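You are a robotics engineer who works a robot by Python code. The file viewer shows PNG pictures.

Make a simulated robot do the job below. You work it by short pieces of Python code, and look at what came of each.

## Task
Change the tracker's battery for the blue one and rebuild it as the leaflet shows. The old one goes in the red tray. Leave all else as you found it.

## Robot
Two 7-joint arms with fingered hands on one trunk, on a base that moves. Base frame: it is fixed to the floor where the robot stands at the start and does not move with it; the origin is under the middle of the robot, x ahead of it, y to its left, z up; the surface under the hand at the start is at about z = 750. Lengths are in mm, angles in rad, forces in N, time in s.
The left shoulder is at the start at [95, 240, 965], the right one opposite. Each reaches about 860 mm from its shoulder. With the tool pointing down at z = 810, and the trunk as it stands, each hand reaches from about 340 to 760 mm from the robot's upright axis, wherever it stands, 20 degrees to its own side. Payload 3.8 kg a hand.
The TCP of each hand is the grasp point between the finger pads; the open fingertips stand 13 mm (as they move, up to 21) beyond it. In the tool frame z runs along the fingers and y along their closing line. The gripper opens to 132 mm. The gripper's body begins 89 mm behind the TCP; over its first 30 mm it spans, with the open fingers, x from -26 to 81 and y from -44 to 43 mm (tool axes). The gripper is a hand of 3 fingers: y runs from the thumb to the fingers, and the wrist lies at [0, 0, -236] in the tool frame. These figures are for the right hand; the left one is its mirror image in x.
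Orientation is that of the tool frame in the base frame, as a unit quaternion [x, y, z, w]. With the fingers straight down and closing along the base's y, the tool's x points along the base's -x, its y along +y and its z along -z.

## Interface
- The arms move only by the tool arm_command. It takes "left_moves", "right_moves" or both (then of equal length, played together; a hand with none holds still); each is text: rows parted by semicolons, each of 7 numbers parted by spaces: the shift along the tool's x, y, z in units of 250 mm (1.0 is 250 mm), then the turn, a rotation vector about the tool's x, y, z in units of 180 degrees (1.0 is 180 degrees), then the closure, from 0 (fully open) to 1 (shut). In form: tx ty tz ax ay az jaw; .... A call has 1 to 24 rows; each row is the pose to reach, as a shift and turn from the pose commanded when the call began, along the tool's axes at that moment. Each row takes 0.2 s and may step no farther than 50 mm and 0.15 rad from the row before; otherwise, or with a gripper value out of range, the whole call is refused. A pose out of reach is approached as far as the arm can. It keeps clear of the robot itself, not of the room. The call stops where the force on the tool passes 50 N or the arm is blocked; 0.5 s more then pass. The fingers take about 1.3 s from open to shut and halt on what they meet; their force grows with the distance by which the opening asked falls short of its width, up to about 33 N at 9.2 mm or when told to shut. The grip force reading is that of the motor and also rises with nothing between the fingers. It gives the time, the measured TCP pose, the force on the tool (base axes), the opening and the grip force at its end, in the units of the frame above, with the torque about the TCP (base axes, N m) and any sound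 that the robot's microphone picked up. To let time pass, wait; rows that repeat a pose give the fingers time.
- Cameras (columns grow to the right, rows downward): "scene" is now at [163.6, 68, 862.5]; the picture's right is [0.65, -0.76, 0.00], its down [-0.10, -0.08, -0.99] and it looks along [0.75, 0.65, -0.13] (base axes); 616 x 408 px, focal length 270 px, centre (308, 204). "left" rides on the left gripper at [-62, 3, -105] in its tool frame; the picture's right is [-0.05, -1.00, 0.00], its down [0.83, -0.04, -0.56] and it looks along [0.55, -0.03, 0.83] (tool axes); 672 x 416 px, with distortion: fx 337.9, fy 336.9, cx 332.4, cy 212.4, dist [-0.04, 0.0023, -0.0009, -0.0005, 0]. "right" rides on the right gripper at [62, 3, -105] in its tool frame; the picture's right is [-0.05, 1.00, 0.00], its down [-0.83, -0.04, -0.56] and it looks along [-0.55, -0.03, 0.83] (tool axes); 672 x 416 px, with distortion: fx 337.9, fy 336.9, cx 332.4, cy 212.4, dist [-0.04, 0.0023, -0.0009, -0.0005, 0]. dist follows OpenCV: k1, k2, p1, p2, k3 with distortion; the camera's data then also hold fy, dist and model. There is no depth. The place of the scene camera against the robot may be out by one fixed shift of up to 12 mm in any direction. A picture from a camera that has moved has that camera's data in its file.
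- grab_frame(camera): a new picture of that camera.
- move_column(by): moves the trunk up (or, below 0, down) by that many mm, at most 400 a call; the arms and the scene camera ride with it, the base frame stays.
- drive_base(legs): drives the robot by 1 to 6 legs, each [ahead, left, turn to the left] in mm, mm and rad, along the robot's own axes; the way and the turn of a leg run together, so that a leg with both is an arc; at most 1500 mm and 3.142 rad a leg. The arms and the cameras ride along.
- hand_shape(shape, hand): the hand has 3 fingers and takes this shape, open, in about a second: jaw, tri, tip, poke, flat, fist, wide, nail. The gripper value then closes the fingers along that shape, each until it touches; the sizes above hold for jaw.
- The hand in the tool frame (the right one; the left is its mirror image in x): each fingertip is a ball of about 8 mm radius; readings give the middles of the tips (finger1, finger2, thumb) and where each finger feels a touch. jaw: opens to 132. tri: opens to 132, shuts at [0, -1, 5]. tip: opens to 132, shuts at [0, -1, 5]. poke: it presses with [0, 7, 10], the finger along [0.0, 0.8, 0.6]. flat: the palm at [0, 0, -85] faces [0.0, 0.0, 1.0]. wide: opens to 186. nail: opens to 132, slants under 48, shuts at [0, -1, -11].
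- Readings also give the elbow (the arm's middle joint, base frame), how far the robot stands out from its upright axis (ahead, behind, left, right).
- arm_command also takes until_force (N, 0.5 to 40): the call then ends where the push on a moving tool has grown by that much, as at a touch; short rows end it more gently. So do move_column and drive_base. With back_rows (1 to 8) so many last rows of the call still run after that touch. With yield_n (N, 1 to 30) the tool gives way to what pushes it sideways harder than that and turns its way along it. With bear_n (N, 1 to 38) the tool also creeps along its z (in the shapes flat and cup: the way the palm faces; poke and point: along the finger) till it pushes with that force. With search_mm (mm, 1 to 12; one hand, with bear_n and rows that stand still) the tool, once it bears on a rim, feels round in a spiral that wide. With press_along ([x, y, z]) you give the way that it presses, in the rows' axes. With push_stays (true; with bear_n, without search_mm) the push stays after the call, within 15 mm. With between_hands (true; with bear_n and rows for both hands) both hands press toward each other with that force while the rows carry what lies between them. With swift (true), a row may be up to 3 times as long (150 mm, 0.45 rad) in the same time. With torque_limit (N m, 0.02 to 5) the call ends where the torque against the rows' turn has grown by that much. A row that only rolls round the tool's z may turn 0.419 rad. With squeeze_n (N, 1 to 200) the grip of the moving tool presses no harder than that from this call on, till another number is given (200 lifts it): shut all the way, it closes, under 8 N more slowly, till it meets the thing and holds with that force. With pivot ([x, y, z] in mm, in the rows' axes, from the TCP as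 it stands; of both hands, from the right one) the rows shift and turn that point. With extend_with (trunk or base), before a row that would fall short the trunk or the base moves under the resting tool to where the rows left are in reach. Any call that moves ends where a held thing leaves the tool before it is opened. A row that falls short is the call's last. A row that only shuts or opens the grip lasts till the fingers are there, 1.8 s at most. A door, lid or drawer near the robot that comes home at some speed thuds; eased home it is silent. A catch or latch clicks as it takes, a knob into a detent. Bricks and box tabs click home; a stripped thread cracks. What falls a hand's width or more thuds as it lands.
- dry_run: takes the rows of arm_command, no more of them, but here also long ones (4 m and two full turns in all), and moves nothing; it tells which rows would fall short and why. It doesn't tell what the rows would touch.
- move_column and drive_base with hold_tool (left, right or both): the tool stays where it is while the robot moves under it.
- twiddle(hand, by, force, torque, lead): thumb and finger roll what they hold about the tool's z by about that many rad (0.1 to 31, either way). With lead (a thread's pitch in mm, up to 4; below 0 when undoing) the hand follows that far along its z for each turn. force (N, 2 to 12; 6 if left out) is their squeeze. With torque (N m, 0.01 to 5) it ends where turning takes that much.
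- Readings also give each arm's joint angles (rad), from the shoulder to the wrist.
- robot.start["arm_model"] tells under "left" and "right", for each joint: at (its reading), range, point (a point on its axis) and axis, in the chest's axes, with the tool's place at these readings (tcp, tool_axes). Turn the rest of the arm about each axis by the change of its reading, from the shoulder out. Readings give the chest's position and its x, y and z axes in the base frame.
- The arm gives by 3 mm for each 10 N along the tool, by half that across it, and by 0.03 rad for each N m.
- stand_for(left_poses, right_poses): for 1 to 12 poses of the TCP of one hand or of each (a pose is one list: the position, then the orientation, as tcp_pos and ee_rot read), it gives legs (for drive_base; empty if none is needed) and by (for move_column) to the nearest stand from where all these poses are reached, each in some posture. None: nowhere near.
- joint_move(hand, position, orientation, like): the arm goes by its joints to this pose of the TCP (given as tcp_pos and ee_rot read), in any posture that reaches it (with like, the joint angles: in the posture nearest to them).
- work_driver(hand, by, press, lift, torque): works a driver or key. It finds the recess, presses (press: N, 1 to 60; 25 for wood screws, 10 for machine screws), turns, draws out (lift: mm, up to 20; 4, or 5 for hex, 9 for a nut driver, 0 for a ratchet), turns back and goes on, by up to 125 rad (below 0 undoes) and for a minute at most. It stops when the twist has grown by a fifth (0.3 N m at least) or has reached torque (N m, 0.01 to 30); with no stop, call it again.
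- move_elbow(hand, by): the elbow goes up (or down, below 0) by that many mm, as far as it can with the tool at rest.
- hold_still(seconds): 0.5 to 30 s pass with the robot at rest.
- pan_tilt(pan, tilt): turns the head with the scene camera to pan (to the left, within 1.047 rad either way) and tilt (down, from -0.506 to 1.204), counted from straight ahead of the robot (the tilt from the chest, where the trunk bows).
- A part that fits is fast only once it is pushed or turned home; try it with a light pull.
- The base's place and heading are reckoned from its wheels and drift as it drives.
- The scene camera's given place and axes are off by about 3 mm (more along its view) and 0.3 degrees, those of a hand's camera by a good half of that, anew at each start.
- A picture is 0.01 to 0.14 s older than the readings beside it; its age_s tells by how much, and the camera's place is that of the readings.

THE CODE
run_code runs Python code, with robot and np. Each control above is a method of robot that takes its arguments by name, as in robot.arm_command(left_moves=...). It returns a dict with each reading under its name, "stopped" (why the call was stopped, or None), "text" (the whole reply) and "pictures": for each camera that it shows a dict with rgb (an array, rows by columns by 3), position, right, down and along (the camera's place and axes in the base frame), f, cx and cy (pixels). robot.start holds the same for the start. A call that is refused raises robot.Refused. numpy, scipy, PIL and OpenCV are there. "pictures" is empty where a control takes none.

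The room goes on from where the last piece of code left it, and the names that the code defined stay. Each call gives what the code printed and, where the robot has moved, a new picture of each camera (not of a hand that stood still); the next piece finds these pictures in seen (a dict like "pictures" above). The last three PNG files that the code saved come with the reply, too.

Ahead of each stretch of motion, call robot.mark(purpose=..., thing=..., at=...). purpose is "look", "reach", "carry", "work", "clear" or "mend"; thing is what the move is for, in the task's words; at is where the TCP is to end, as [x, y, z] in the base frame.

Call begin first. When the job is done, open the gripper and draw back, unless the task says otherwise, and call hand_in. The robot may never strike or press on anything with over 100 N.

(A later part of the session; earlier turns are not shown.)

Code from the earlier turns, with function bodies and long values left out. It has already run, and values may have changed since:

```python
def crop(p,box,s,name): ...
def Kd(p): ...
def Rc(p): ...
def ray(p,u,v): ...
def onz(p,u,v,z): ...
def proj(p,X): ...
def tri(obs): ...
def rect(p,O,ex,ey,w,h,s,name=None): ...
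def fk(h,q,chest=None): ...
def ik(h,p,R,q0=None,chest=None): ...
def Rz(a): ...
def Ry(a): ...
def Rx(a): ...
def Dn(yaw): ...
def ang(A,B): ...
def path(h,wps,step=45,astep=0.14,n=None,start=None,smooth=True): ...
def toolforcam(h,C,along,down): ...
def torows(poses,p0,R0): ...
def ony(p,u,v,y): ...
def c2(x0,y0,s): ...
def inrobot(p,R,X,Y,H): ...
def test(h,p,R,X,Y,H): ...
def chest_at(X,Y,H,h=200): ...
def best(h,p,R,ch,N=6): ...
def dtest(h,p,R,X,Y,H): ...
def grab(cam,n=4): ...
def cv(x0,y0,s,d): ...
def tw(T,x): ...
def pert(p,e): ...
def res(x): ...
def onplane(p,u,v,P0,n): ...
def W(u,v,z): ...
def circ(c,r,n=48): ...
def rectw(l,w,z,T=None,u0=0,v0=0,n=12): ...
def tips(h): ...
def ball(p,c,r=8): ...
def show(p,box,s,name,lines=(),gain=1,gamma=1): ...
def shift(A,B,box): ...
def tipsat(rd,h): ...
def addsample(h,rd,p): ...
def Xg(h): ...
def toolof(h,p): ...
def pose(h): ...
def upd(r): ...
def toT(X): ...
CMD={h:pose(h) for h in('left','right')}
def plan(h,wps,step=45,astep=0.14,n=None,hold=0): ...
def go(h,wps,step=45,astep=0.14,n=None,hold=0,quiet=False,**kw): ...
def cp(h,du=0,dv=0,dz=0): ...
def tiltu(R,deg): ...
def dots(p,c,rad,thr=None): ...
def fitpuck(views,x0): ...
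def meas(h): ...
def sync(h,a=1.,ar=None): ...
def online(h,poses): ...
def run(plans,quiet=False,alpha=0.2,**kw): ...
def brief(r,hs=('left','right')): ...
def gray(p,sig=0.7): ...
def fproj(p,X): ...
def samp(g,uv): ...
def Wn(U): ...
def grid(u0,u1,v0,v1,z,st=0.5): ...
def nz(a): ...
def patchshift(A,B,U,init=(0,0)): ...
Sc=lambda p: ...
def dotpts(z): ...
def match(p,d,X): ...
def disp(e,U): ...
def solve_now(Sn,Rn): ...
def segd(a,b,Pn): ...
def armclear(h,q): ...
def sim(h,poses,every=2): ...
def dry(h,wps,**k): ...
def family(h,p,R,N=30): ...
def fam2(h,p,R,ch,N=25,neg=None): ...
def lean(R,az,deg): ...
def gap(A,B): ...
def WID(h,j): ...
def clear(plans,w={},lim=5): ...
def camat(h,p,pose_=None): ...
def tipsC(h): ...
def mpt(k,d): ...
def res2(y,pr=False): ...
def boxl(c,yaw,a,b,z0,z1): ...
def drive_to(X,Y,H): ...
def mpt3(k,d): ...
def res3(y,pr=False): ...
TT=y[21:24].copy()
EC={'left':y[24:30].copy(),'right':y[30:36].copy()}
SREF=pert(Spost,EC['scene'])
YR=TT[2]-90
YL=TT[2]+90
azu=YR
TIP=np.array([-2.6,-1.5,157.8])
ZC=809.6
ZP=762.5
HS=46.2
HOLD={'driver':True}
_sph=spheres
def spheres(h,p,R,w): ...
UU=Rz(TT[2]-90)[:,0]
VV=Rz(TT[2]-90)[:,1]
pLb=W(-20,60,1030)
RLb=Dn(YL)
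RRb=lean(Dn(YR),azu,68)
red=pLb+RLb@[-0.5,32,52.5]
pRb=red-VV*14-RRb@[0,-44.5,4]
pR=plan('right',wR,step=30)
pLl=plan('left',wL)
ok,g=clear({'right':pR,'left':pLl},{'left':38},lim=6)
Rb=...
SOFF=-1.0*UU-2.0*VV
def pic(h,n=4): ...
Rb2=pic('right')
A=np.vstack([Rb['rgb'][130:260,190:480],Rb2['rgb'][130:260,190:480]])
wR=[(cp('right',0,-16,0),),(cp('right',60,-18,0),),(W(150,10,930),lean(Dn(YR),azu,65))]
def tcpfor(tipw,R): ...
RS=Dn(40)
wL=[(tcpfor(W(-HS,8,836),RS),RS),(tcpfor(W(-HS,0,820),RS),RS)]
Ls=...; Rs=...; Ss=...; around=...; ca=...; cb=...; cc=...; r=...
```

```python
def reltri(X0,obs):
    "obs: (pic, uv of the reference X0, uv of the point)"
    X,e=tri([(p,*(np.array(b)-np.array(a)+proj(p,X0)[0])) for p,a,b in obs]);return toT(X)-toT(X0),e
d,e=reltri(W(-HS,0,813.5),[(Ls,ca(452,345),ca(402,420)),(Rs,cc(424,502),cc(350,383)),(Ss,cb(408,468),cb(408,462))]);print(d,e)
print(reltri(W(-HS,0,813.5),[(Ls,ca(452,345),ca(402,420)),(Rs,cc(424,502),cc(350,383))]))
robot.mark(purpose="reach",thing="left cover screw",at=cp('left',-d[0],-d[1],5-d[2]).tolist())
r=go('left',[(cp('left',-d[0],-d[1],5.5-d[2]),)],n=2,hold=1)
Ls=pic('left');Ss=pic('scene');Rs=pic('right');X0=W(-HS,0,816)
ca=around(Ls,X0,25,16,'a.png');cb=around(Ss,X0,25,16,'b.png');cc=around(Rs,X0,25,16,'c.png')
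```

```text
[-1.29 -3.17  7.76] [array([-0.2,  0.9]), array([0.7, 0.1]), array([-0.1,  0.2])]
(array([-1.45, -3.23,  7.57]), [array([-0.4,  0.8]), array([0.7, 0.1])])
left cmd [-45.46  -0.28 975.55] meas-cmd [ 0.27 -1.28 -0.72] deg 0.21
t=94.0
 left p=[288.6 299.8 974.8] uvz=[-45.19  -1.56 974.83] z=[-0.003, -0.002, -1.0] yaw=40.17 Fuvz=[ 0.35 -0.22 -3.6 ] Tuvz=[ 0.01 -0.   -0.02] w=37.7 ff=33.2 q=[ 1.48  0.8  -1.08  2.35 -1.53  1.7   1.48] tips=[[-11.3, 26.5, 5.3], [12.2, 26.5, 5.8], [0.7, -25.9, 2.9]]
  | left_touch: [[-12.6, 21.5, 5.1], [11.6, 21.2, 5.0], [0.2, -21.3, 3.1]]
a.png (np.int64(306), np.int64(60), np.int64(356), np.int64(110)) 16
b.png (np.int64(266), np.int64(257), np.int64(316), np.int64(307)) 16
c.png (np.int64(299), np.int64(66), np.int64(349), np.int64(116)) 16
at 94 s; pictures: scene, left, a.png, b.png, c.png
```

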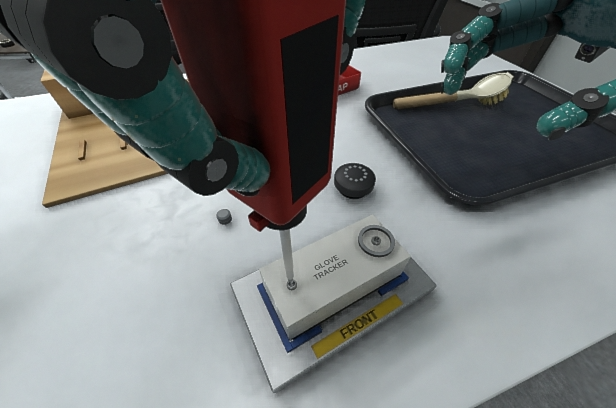

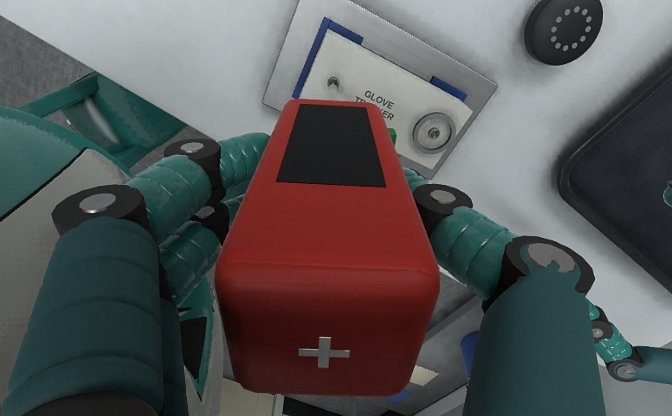

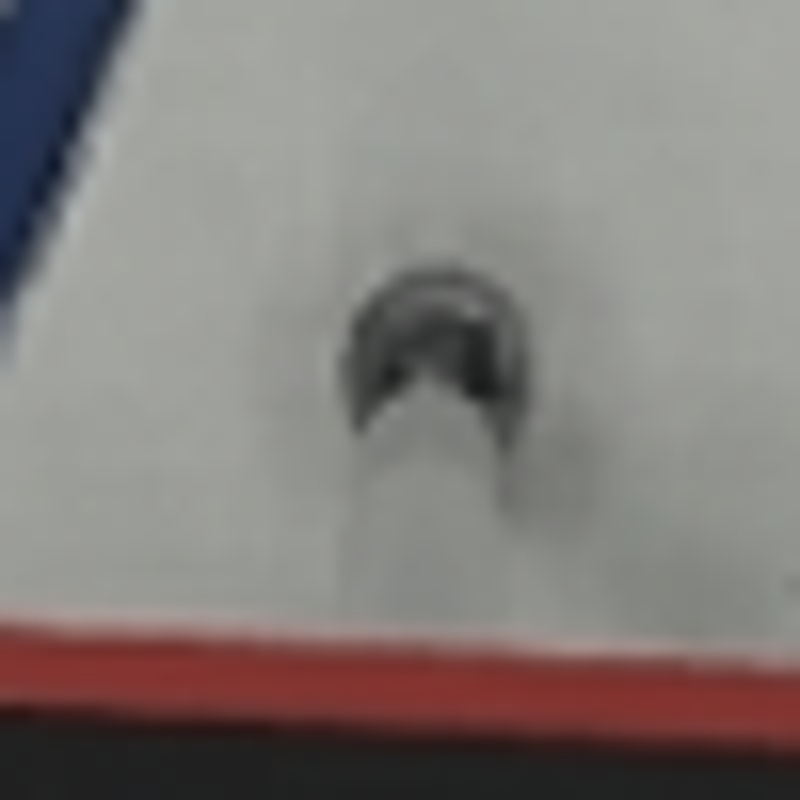

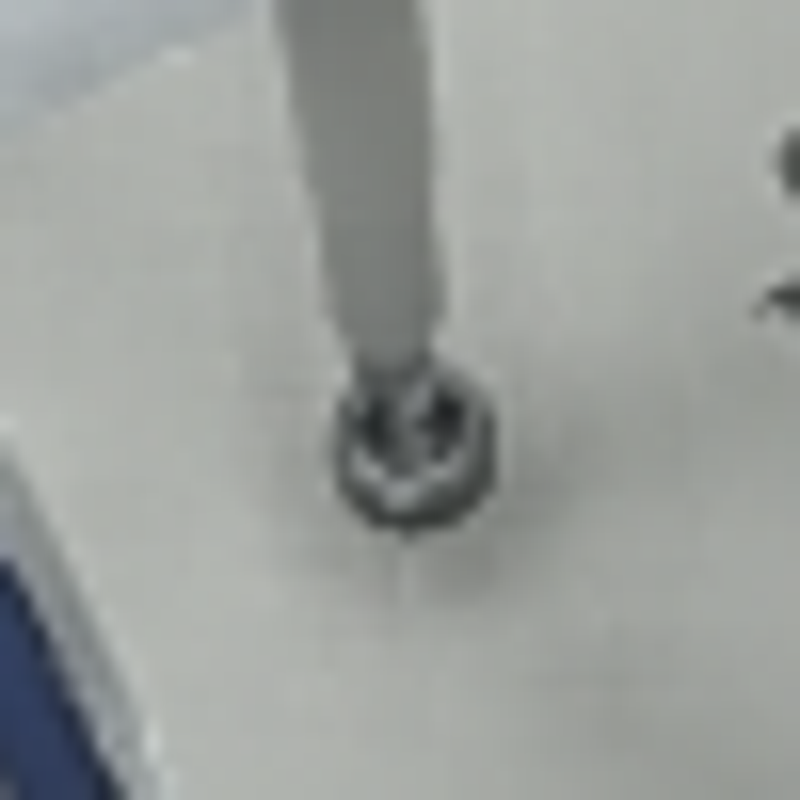

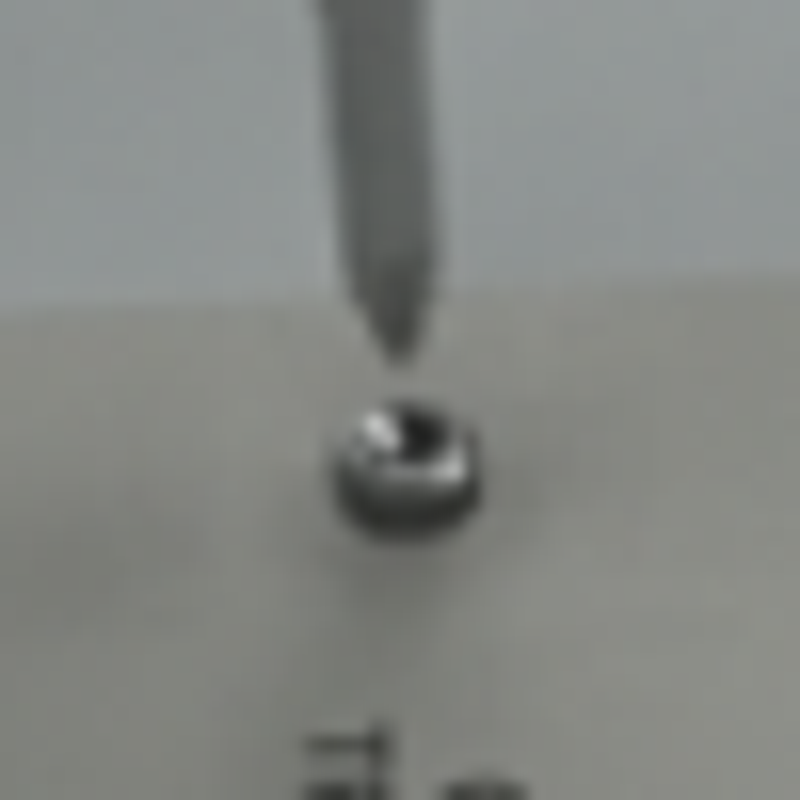

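```python
SCR_L=CMD['left']
robot.mark(purpose="work",thing="left cover screw",at=cp('left').tolist())
r=upd(robot.work_driver(hand='left',by=-110,press=12,lift=4));brief(r,('left',))
Ls=pic('left');Ss=pic('scene');Rs=pic('right');X0=W(-HS,0,818)
ca=around(Ls,X0,25,16,'a.png');cb=around(Ss,X0,25,16,'b.png');cc=around(Rs,X0,25,16,'c.png')
```

```text
t=117.2
 left p=[290.  299.9 971.7] uvz=[-44.79  -0.19 971.73] z=[-0.008, -0.014, -1.0] yaw=40.12 Fuvz=[-0.07  0.44 -3.5 ] Tuvz=[-0.    0.02  0.01] w=37.7 ff=33.0 q=[ 1.46  0.81 -1.08  2.34 -1.54  1.69  1.46] tips=[[-11.3, 26.5, 5.3], [12.2, 26.5, 5.8], [0.7, -25.9, 2.9]]
  | left_touch: [[-12.3, 21.5, 5.1], [11.9, 21.3, 5.0], [-0.1, -21.1, 3.3]]
  | turned: 0.0
a.png (np.int64(306), np.int64(60), np.int64(356), np.int64(110)) 16
b.png (np.int64(266), np.int64(256), np.int64(316), np.int64(306)) 16
c.png (np.int64(299), np.int64(64), np.int64(349), np.int64(114)) 16
at 117 s; pictures: scene, left, a.png, b.png, c.png
```

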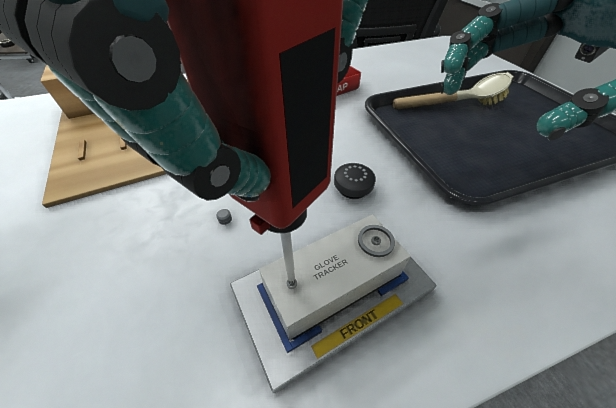

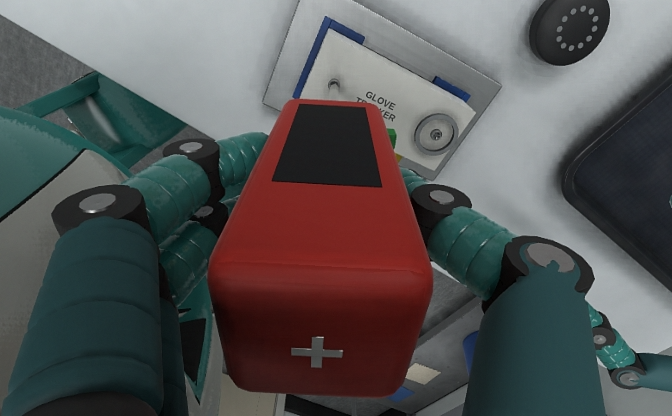

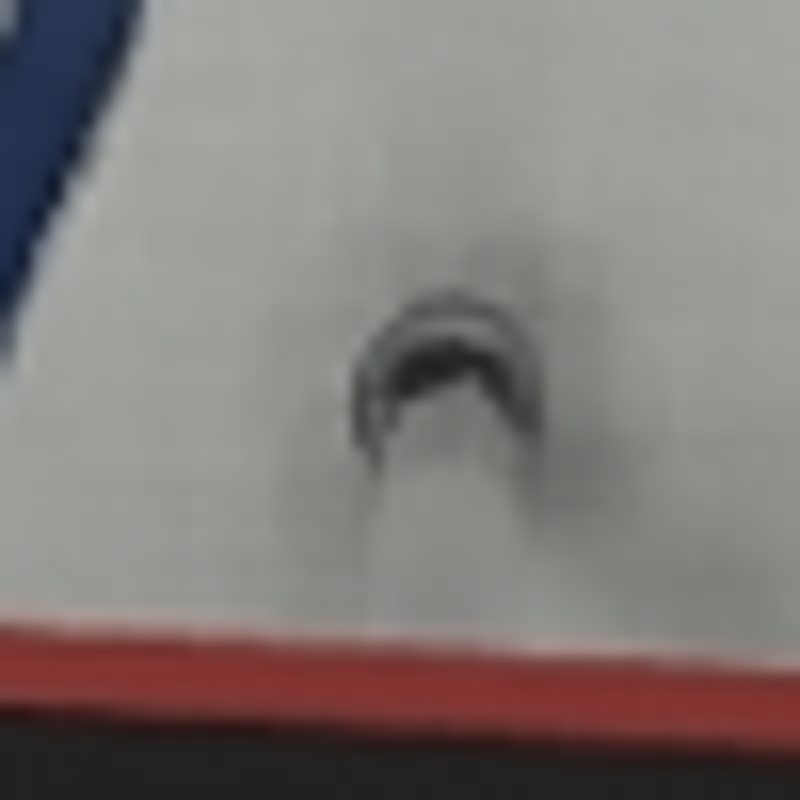

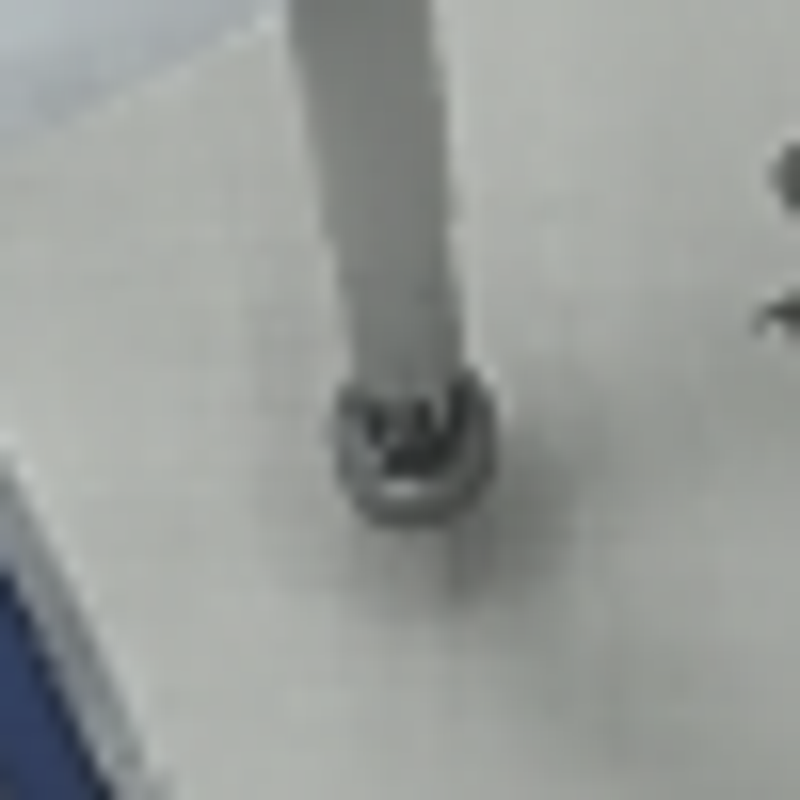

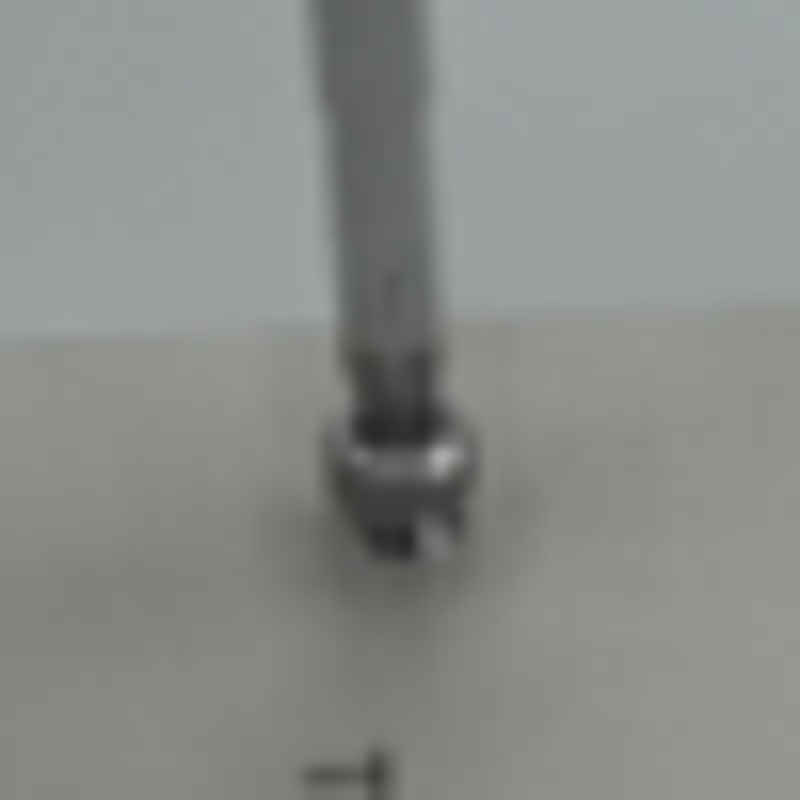

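```python
print(r['text']);print({k:v for k,v in r.items() if k not in robot.start})
show(Rs,(295,55,355,115),16,'a.png',[circ(W(-HS,0,ZC),2.5),circ(W(-HS,0,813.5),4.3),circ(W(-HS,0,816.5),4.3)])
```

```text
t: 117.2
left_tcp_pos: [289.4, 300.4, 972.1]
left_ee_rot: [-0.343, 0.939, 0.004, -0.006]
left_wrist_force: [0.4, 0.2, -3.5]
left_ft_torque: [0.02, 0.01, 0.01]
left_grip_width: 37.7
left_finger_force: 33.0
left_shape: jaw
left_fingertips: [[-11.3, 26.5, 5.3], [12.2, 26.5, 5.8], [0.7, -25.9, 2.9]]
left_touch: [[-12.3, 21.5, 5.1], [11.9, 21.3, 5.0], [-0.1, -21.1, 3.3]]
left_joint angles: [1.464, 0.806, -1.08, 2.339, -1.538, 1.691, 1.459]
left_elbow: [474.4, 535.2, 1168.4]
right_tcp_pos: [360.5, 116.2, 930.1]
right_ee_rot: [0.497, 0.682, 0.318, -0.433]
right_wrist_force: [-0.4, -0.5, 0.2]
right_ft_torque: [-0.01, -0.03, 0.03]
right_grip_width: 71.1
right_finger_force: 0.0
right_shape: jaw
right_fingertips: [[11.8, 44.0, 4.6], [-12.0, 44.2, 4.5], [-0.2, -44.7, 4.7]]
right_joint angles: [1.194, 0.564, -0.908, 0.962, 2.232, -1.785, -0.19]
right_elbow: [130.3, -70.9, 1064.8]
trunk travel left (down, up): [-476.0, 6.0]
robot x, y, heading: [14.5, 368.4, -0.506]
stands out: [639.0, 280.0, 433.0, 404.0]
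chest position: [2.1, 374.6, 1179.9]
chest axes: [[0.8647, -0.4797, -0.1491], [0.4851, 0.8745, 0.0], [0.1304, -0.0723, 0.9888]]
head pan, tilt: [0.302, 0.852]
turned: 0.0
stopped: it comes no further out
{'left_touch': [[-12.3, 21.5, 5.1], [11.9, 21.3, 5.0], [-0.1, -21.1, 3.3]], 'turned': 0.0}
at 117 s; pictures: a.png
```

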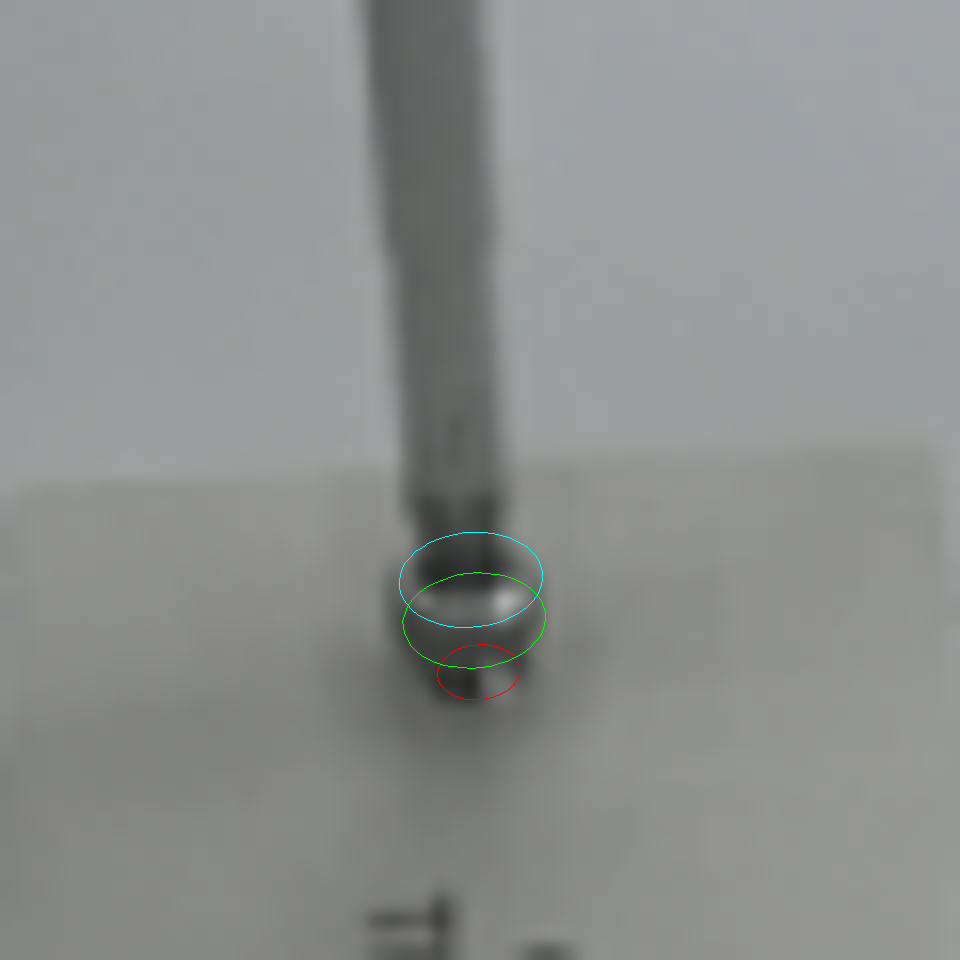

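```python
_brief=brief
def brief(r,hs=('left','right')):
    _brief(r,hs)
    if r.get('stopped'): print('  STOPPED:',r['stopped'])
sync('left');print(toT(CMD['left'][0]))
robot.mark(purpose="work",thing="left cover screw",at=cp('left',dz=3).tolist())
r=go('left',[(cp('left',dz=3),)],n=3,hold=1)
Rs=pic('right');show(Rs,(295,55,355,115),16,'a.png',[circ(W(-HS,0,ZC),2.5),circ(W(-HS,0,813.5),4.3),circ(W(-HS,0,816.5),4.3)])
```

```text
[-44.79  -0.19 971.73]
left cmd [-44.79  -0.19 974.73] meas-cmd [-0.25  0.29 -0.86] deg 0.06
t=118.1
 left p=[290.2 300.2 973.9] uvz=[-45.04   0.1  973.86] z=[-0.009, -0.014, -1.0] yaw=40.12 Fuvz=[ 0.88  0.14 -3.8 ] Tuvz=[ 0.03 -0.05 -0.03] w=37.7 ff=33.0 q=[ 1.47  0.81 -1.07  2.34 -1.53  1.69  1.46] tips=[[-11.3, 26.5, 5.3], [12.2, 26.5, 5.8], [0.7, -25.9, 2.9]]
  | left_touch: [[-12.5, 20.9, 5.6], [11.5, 20.7, 5.1], [0.6, -21.2, 3.2]]
at 118 s; pictures: scene, a.png
```

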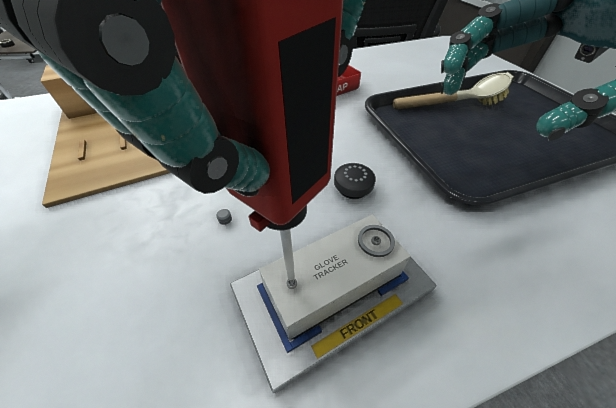

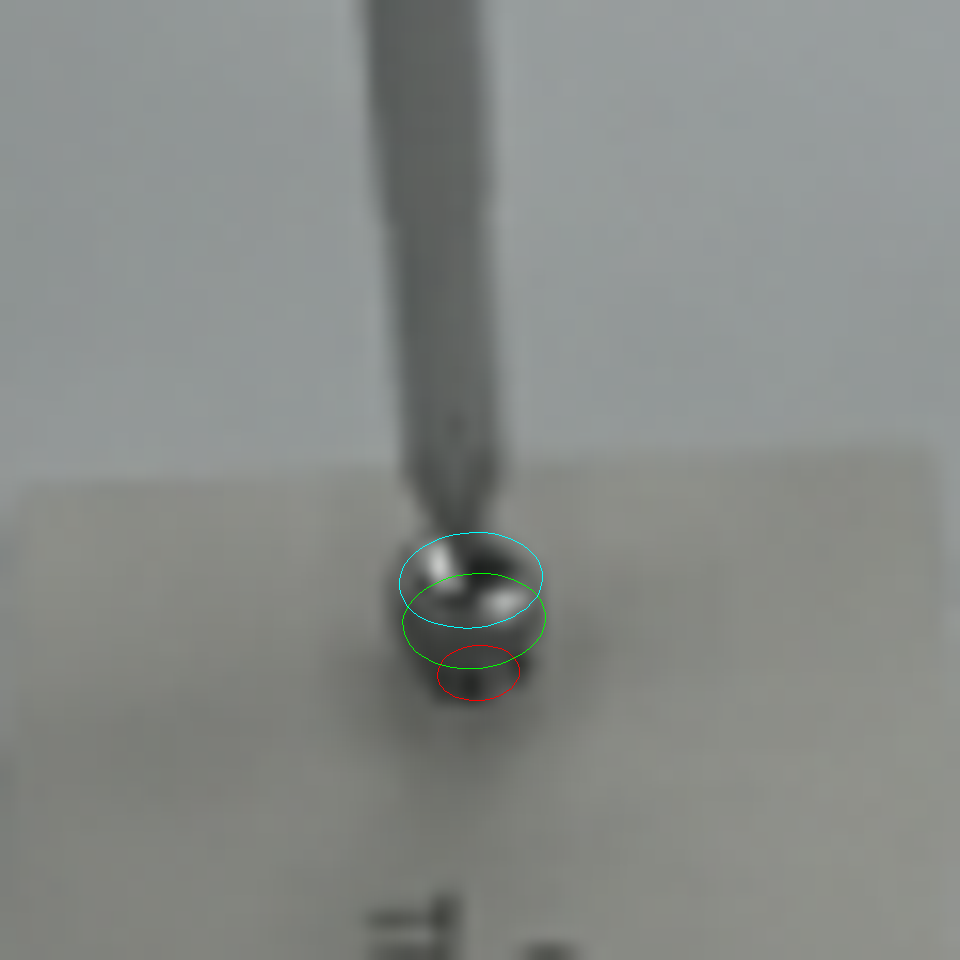

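```python
tgt=SCR_L[0]+UU*(2*HS)
robot.mark(purpose="reach",thing="right cover screw",at=tgt.tolist())
wL=[(cp('left',2,0,7),),(tgt-UU*4+[0,0,6],SCR_L[1]),(tgt,)]
if clear({'left':plan('left',wL,step=25)},{'left':38})[0]:
    r=go('left',wL,step=25,hold=1)
    Ls=pic('left');Ss=pic('scene');Rs=pic('right');X0=W(HS,0,816)
    ca=around(Ls,X0,25,16,'a.png');cb=around(Ss,X0,25,16,'b.png');cc=around(Rs,X0,25,16,'c.png')
```

```text
gaps [132, 116, 99, 84, 69]
left cmd [ 46.94  -0.28 975.55] meas-cmd [ 0.84 -0.87 -0.79] deg 0.32
t=119.7
 left p=[317.4 211.4 974.8] uvz=[ 47.78  -1.15 974.76] z=[-0.006, 0.0, -1.0] yaw=40.09 Fuvz=[-0.1   0.35 -3.3 ] Tuvz=[-0.03 -0.04  0.01] w=37.7 ff=33.4 q=[ 1.55  0.62 -1.12  1.99 -1.58  1.7   1.31] tips=[[-11.3, 26.5, 5.3], [12.2, 26.5, 5.8], [0.7, -25.9, 2.9]]
  | left_touch: [[-12.4, 20.8, 5.3], [12.2, 21.2, 5.5], [0.1, -20.7, 3.2]]
a.png (np.int64(306), np.int64(59), np.int64(356), np.int64(109)) 16
b.png (np.int64(352), np.int64(212), np.int64(402), np.int64(262)) 16
c.png (np.int64(300), np.int64(142), np.int64(350), np.int64(192)) 16
at 120 s; pictures: scene, left, a.png, b.png, c.png
```

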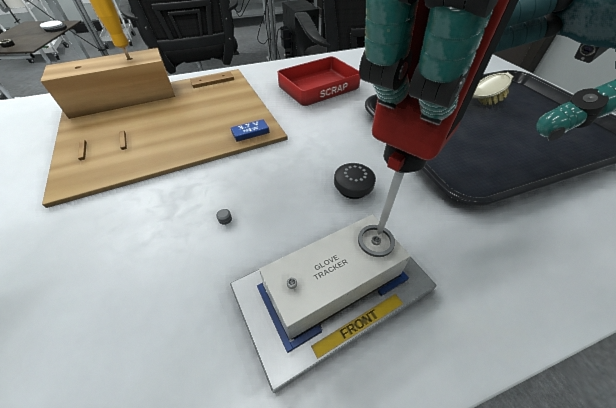

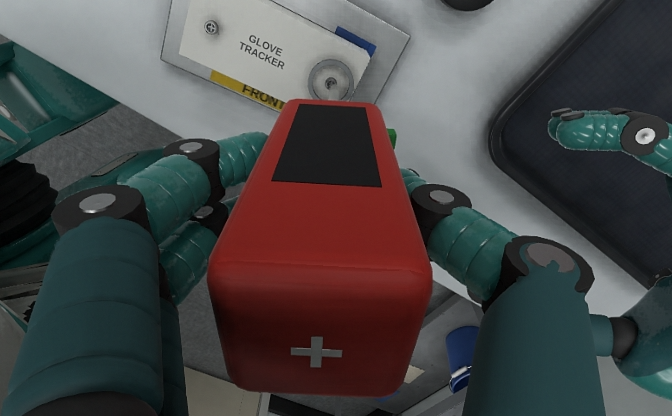

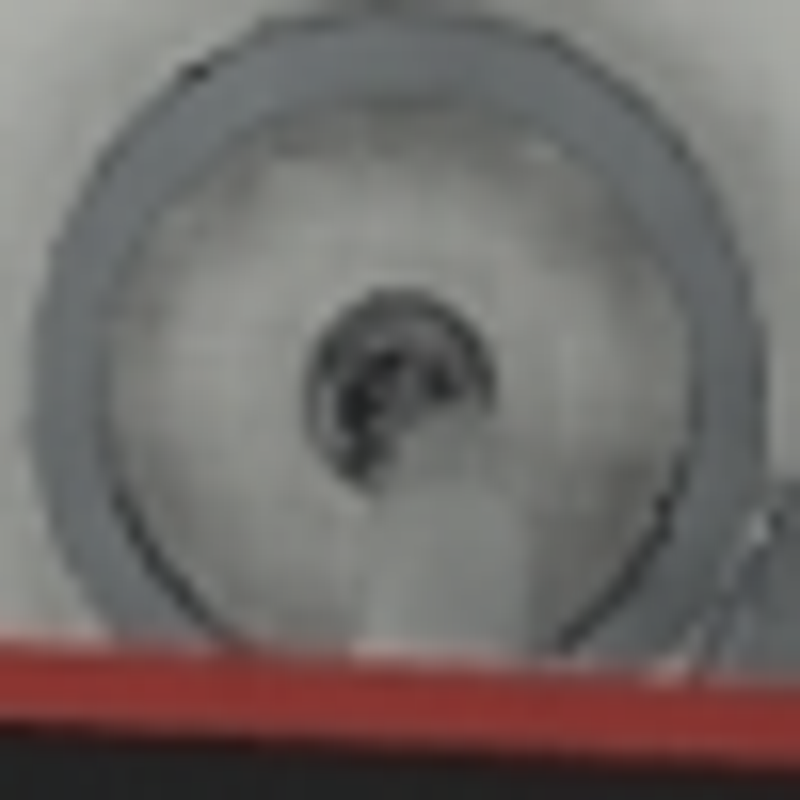

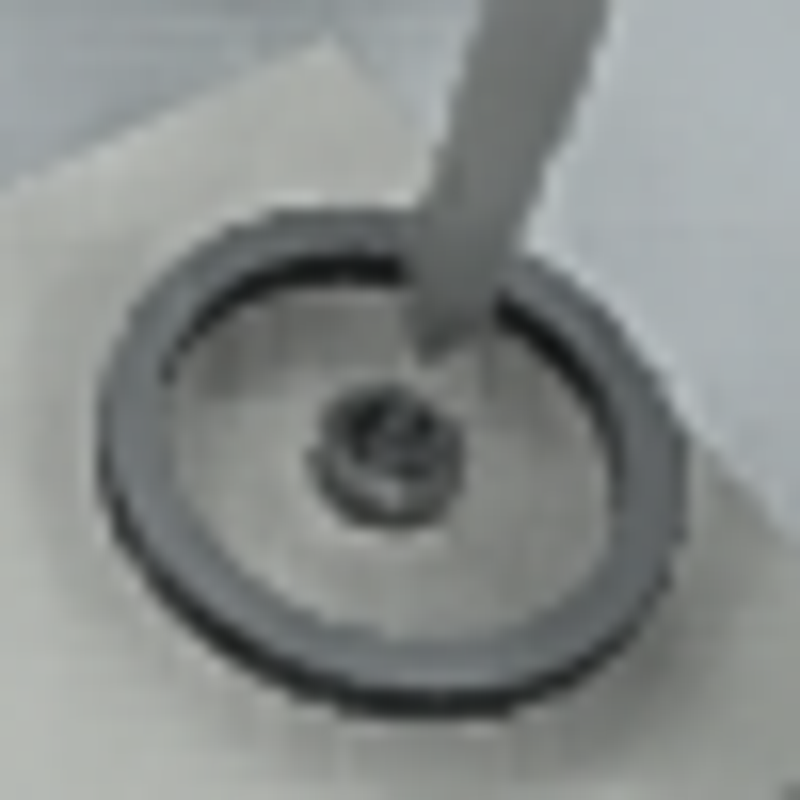

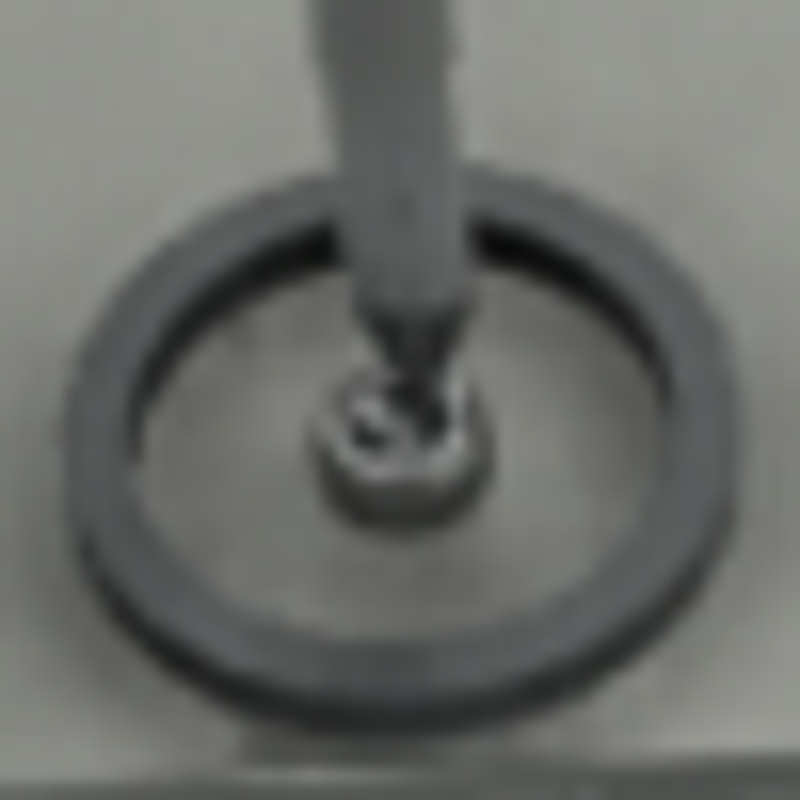

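```python
d,e=reltri(W(HS,0,813.5),[(Ls,ca(400,398),ca(455,402)),(Rs,cc(402,422),cc(419,392)),(Ss,cb(393,438),cb(428,365))]);print(d,e)
r=go('left',[(cp('left',-d[0],-d[1],0),)],n=2,hold=1,quiet=True)
SCR_R=CMD['left']
robot.mark(purpose="work",thing="right cover screw",at=cp('left').tolist())
r=upd(robot.work_driver(hand='left',by=-110,press=12,lift=4));brief(r,('left',));sync('left')
Rs=pic('right');Ss=pic('scene')
show(Rs,(285,60,365,200),8,'a.png',[circ(W(s*HS,0,z),4.3) for s in(-1,1) for z in(813.5,816.5)])
```

```text
[2.12 1.36 4.74] [array([-0.1,  0.8]), array([0.3, 0.2]), array([-0.4, -0.1])]
t=205.4
 left p=[317.2 214.4 971.3] uvz=[ 44.91  -0.34 971.31] z=[-0.01, -0.014, -1.0] yaw=40.00 Fuvz=[ 0.6  -0.09 -3.6 ] Tuvz=[-0.03  0.02  0.01] w=37.7 ff=33.0 q=[ 1.54  0.63 -1.12  1.99 -1.58  1.7   1.3 ] tips=[[-11.6, 27.2, 4.7], [11.9, 26.3, 4.6], [0.1, -25.6, 2.8]]
  | left_touch: [[-11.4, 21.4, 4.7], [12.0, 21.3, 5.2], [0.1, -19.7, 2.9]]
  | turned: 0.0
  STOPPED: it comes no further out
at 205 s; pictures: scene, left, a.png
```

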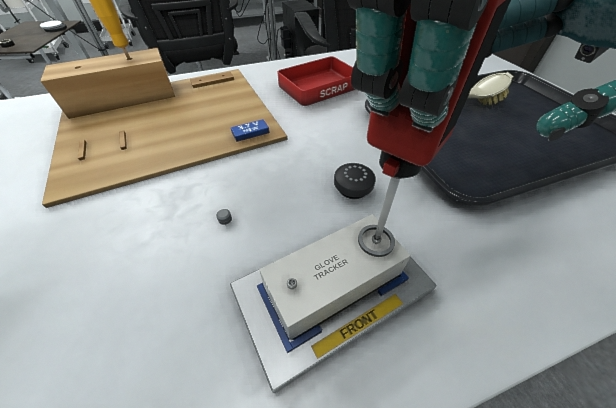

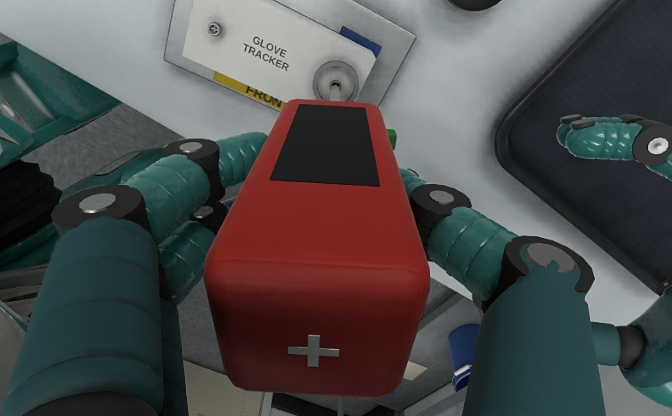

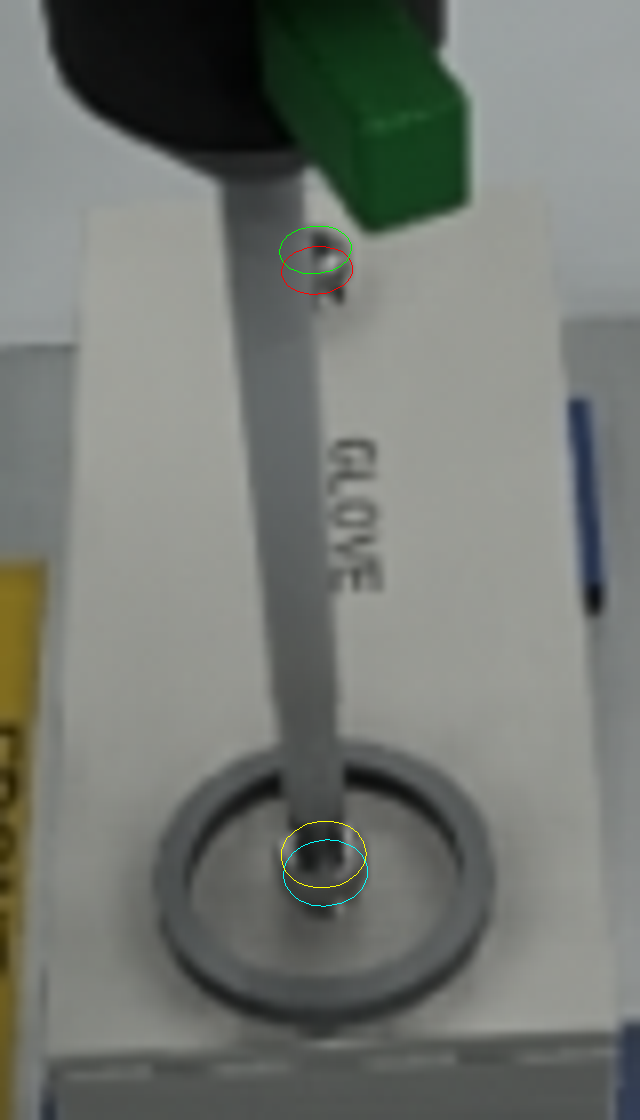

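```python
robot.mark(purpose="clear",thing="right cover screw",at=cp('left',dz=4).tolist())
r=go('left',[(cp('left',dz=4),)],n=3,hold=1)
Rs=pic('right');show(Rs,(300,140,350,195),16,'a.png',[circ(W(HS,0,z),4.3) for z in(813.5,816.5)])
```

```text
left cmd [ 44.91  -0.34 975.31] meas-cmd [ 0.62  1.07 -0.38] deg 0.06
t=206.3
 left p=[318.5 214.1 974.9] uvz=[ 45.53   0.74 974.93] z=[-0.01, -0.014, -1.0] yaw=39.96 Fuvz=[-0.28 -0.22 -3.1 ] Tuvz=[-0.03 -0.01 -0.01] w=37.7 ff=33.0 q=[ 1.54  0.63 -1.12  1.99 -1.57  1.7   1.3 ] tips=[[-11.6, 27.2, 4.7], [11.9, 26.3, 4.6], [0.1, -25.6, 2.8]]
  | left_touch: [[-12.0, 22.2, 4.7], [11.9, 22.2, 4.6], [-0.6, -19.5, 2.7]]
at 206 s; pictures: scene, left, a.png
```

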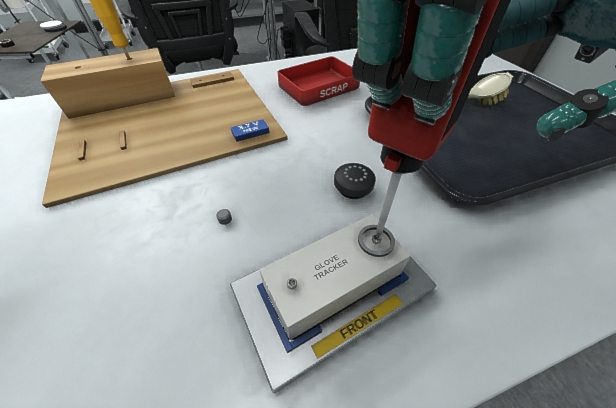

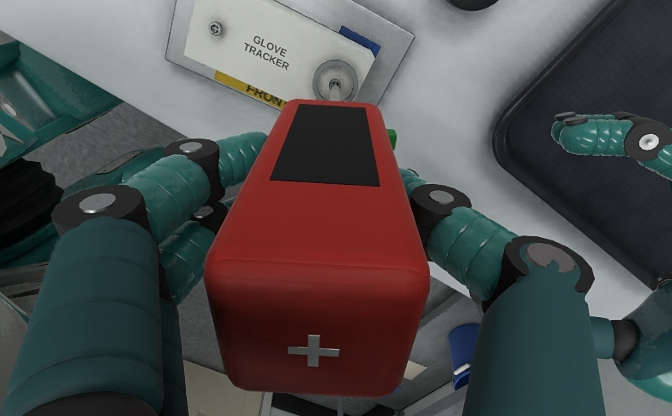

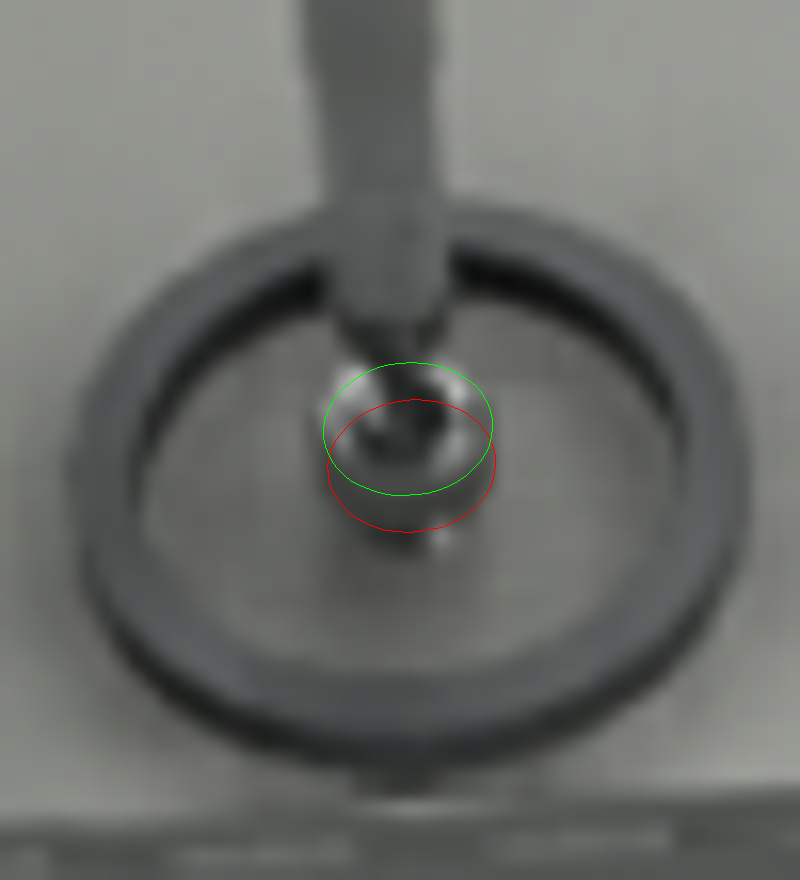

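```python
wL=[(cp('left',-3,3,20),),(W(-110,160,1015),Dn(55))]
wR=[(W(120,5,900),lean(Dn(YR),azu,45),0.42),(W(30,0,868),lean(Dn(YR),azu,12),0.4),(W(0,0,848),Dn(YR),0.4)]
pLl=plan('left',wL,step=40);pR=plan('right',wR,step=25,astep=0.11)
ok,g=clear({'right':pR,'left':pLl},{'left':38},lim=15)
if ok and dry('left',wL) and dry('right',wR+[(W(0,0,800),)]):
    robot.mark(purpose="reach",thing="tracker's cover",at=W(0,0,802).tolist())
    r=run({'right':pR,'left':pLl})
    Rc0=pic('right');show(Rc0,(220,0,450,300),4,'a.png',[rectw(130,58,ZC),rectw(188.9,108.7,ZP),circ(W(HS,0,812.6),18)])
```

```text
gaps [86, 100, 122, 145, 167, 189, 174, 157, 140, 126, 111]
every row is in reach
right hand would fall short: row 7, 8, 9, 10 (row 7: the arm would meet the other arm; short by 23.0 mm and 0.14 rad; the last pose is in reach with the trunk moved by -100.0 mm; with extend_with the robot looks for a place from which the rows are in reach)
at 206 s; pictures: scene
```

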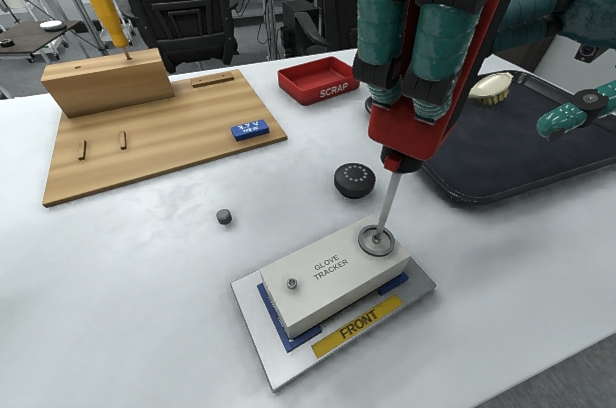

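```python
def dry2(plans):
    N=max(len(v) for v in plans.values());idx=np.round(np.linspace(0,N-1,min(N,24))).astype(int)
    r=robot.dry_run(**{h+'_moves':torows([v[min(i,len(v)-1)] for i in idx],*CMD[h]) for h,v in plans.items()})
    print([l for l in r['text'].split('\n') if 'fingertips' not in l]);return 'fall short' not in r['text']
if ok and dry2({'right':pR,'left':pLl}):
    robot.mark(purpose="reach",thing="tracker's cover",at=W(0,0,802).tolist())
    r=run({'right':pR,'left':pLl})
    Rc0=pic('right');show(Rc0,(220,0,450,300),4,'a.png',[rectw(130,58,ZC),rectw(188.9,108.7,ZP),circ(W(HS,0,812.6),18)])
```

```text
['every row is in reach']
right cmd [  0.   0. 848.] meas-cmd [ 0.85  1.24 -1.94] deg 0.48
left cmd [-110.  160. 1015.] meas-cmd [ 0.89 -1.68 -2.55] deg 0.33
t=209.0
 right p=[305.3 256.8 846.1] uvz=[  0.85   1.24 846.06] z=[-0.005, 0.006, -1.0] yaw=-72.38 Fuvz=[ 0.45 -0.25  0.  ] Tuvz=[ 0.01 -0.01  0.02] w=77.7 ff=0.0 q=[ 1.44  0.41 -1.39  1.89  1.29 -1.5   0.96] tips=[[12.0, 46.6, 5.1], [-11.9, 47.3, 5.0], [0.0, -47.8, 3.9]]
 left p=[ 421.3  409.5 1012.5] uvz=[-109.11  158.32 1012.45] z=[-0.005, 0.003, -1.0] yaw=54.92 Fuvz=[ 0.54 -0.59 -3.2 ] Tuvz=[-0.01 -0.02  0.01] w=37.4 ff=32.9 q=[ 1.31  1.35 -0.88  2.27 -1.4   1.68  1.13] tips=[[-11.6, 27.2, 4.7], [11.9, 26.3, 4.6], [0.1, -25.6, 2.8]]
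  | left_touch: [[-11.6, 21.8, 5.9], [12.1, 22.2, 4.9], [0.1, -20.9, 3.5]]
at 209 s; pictures: scene, right, left, a.png
```

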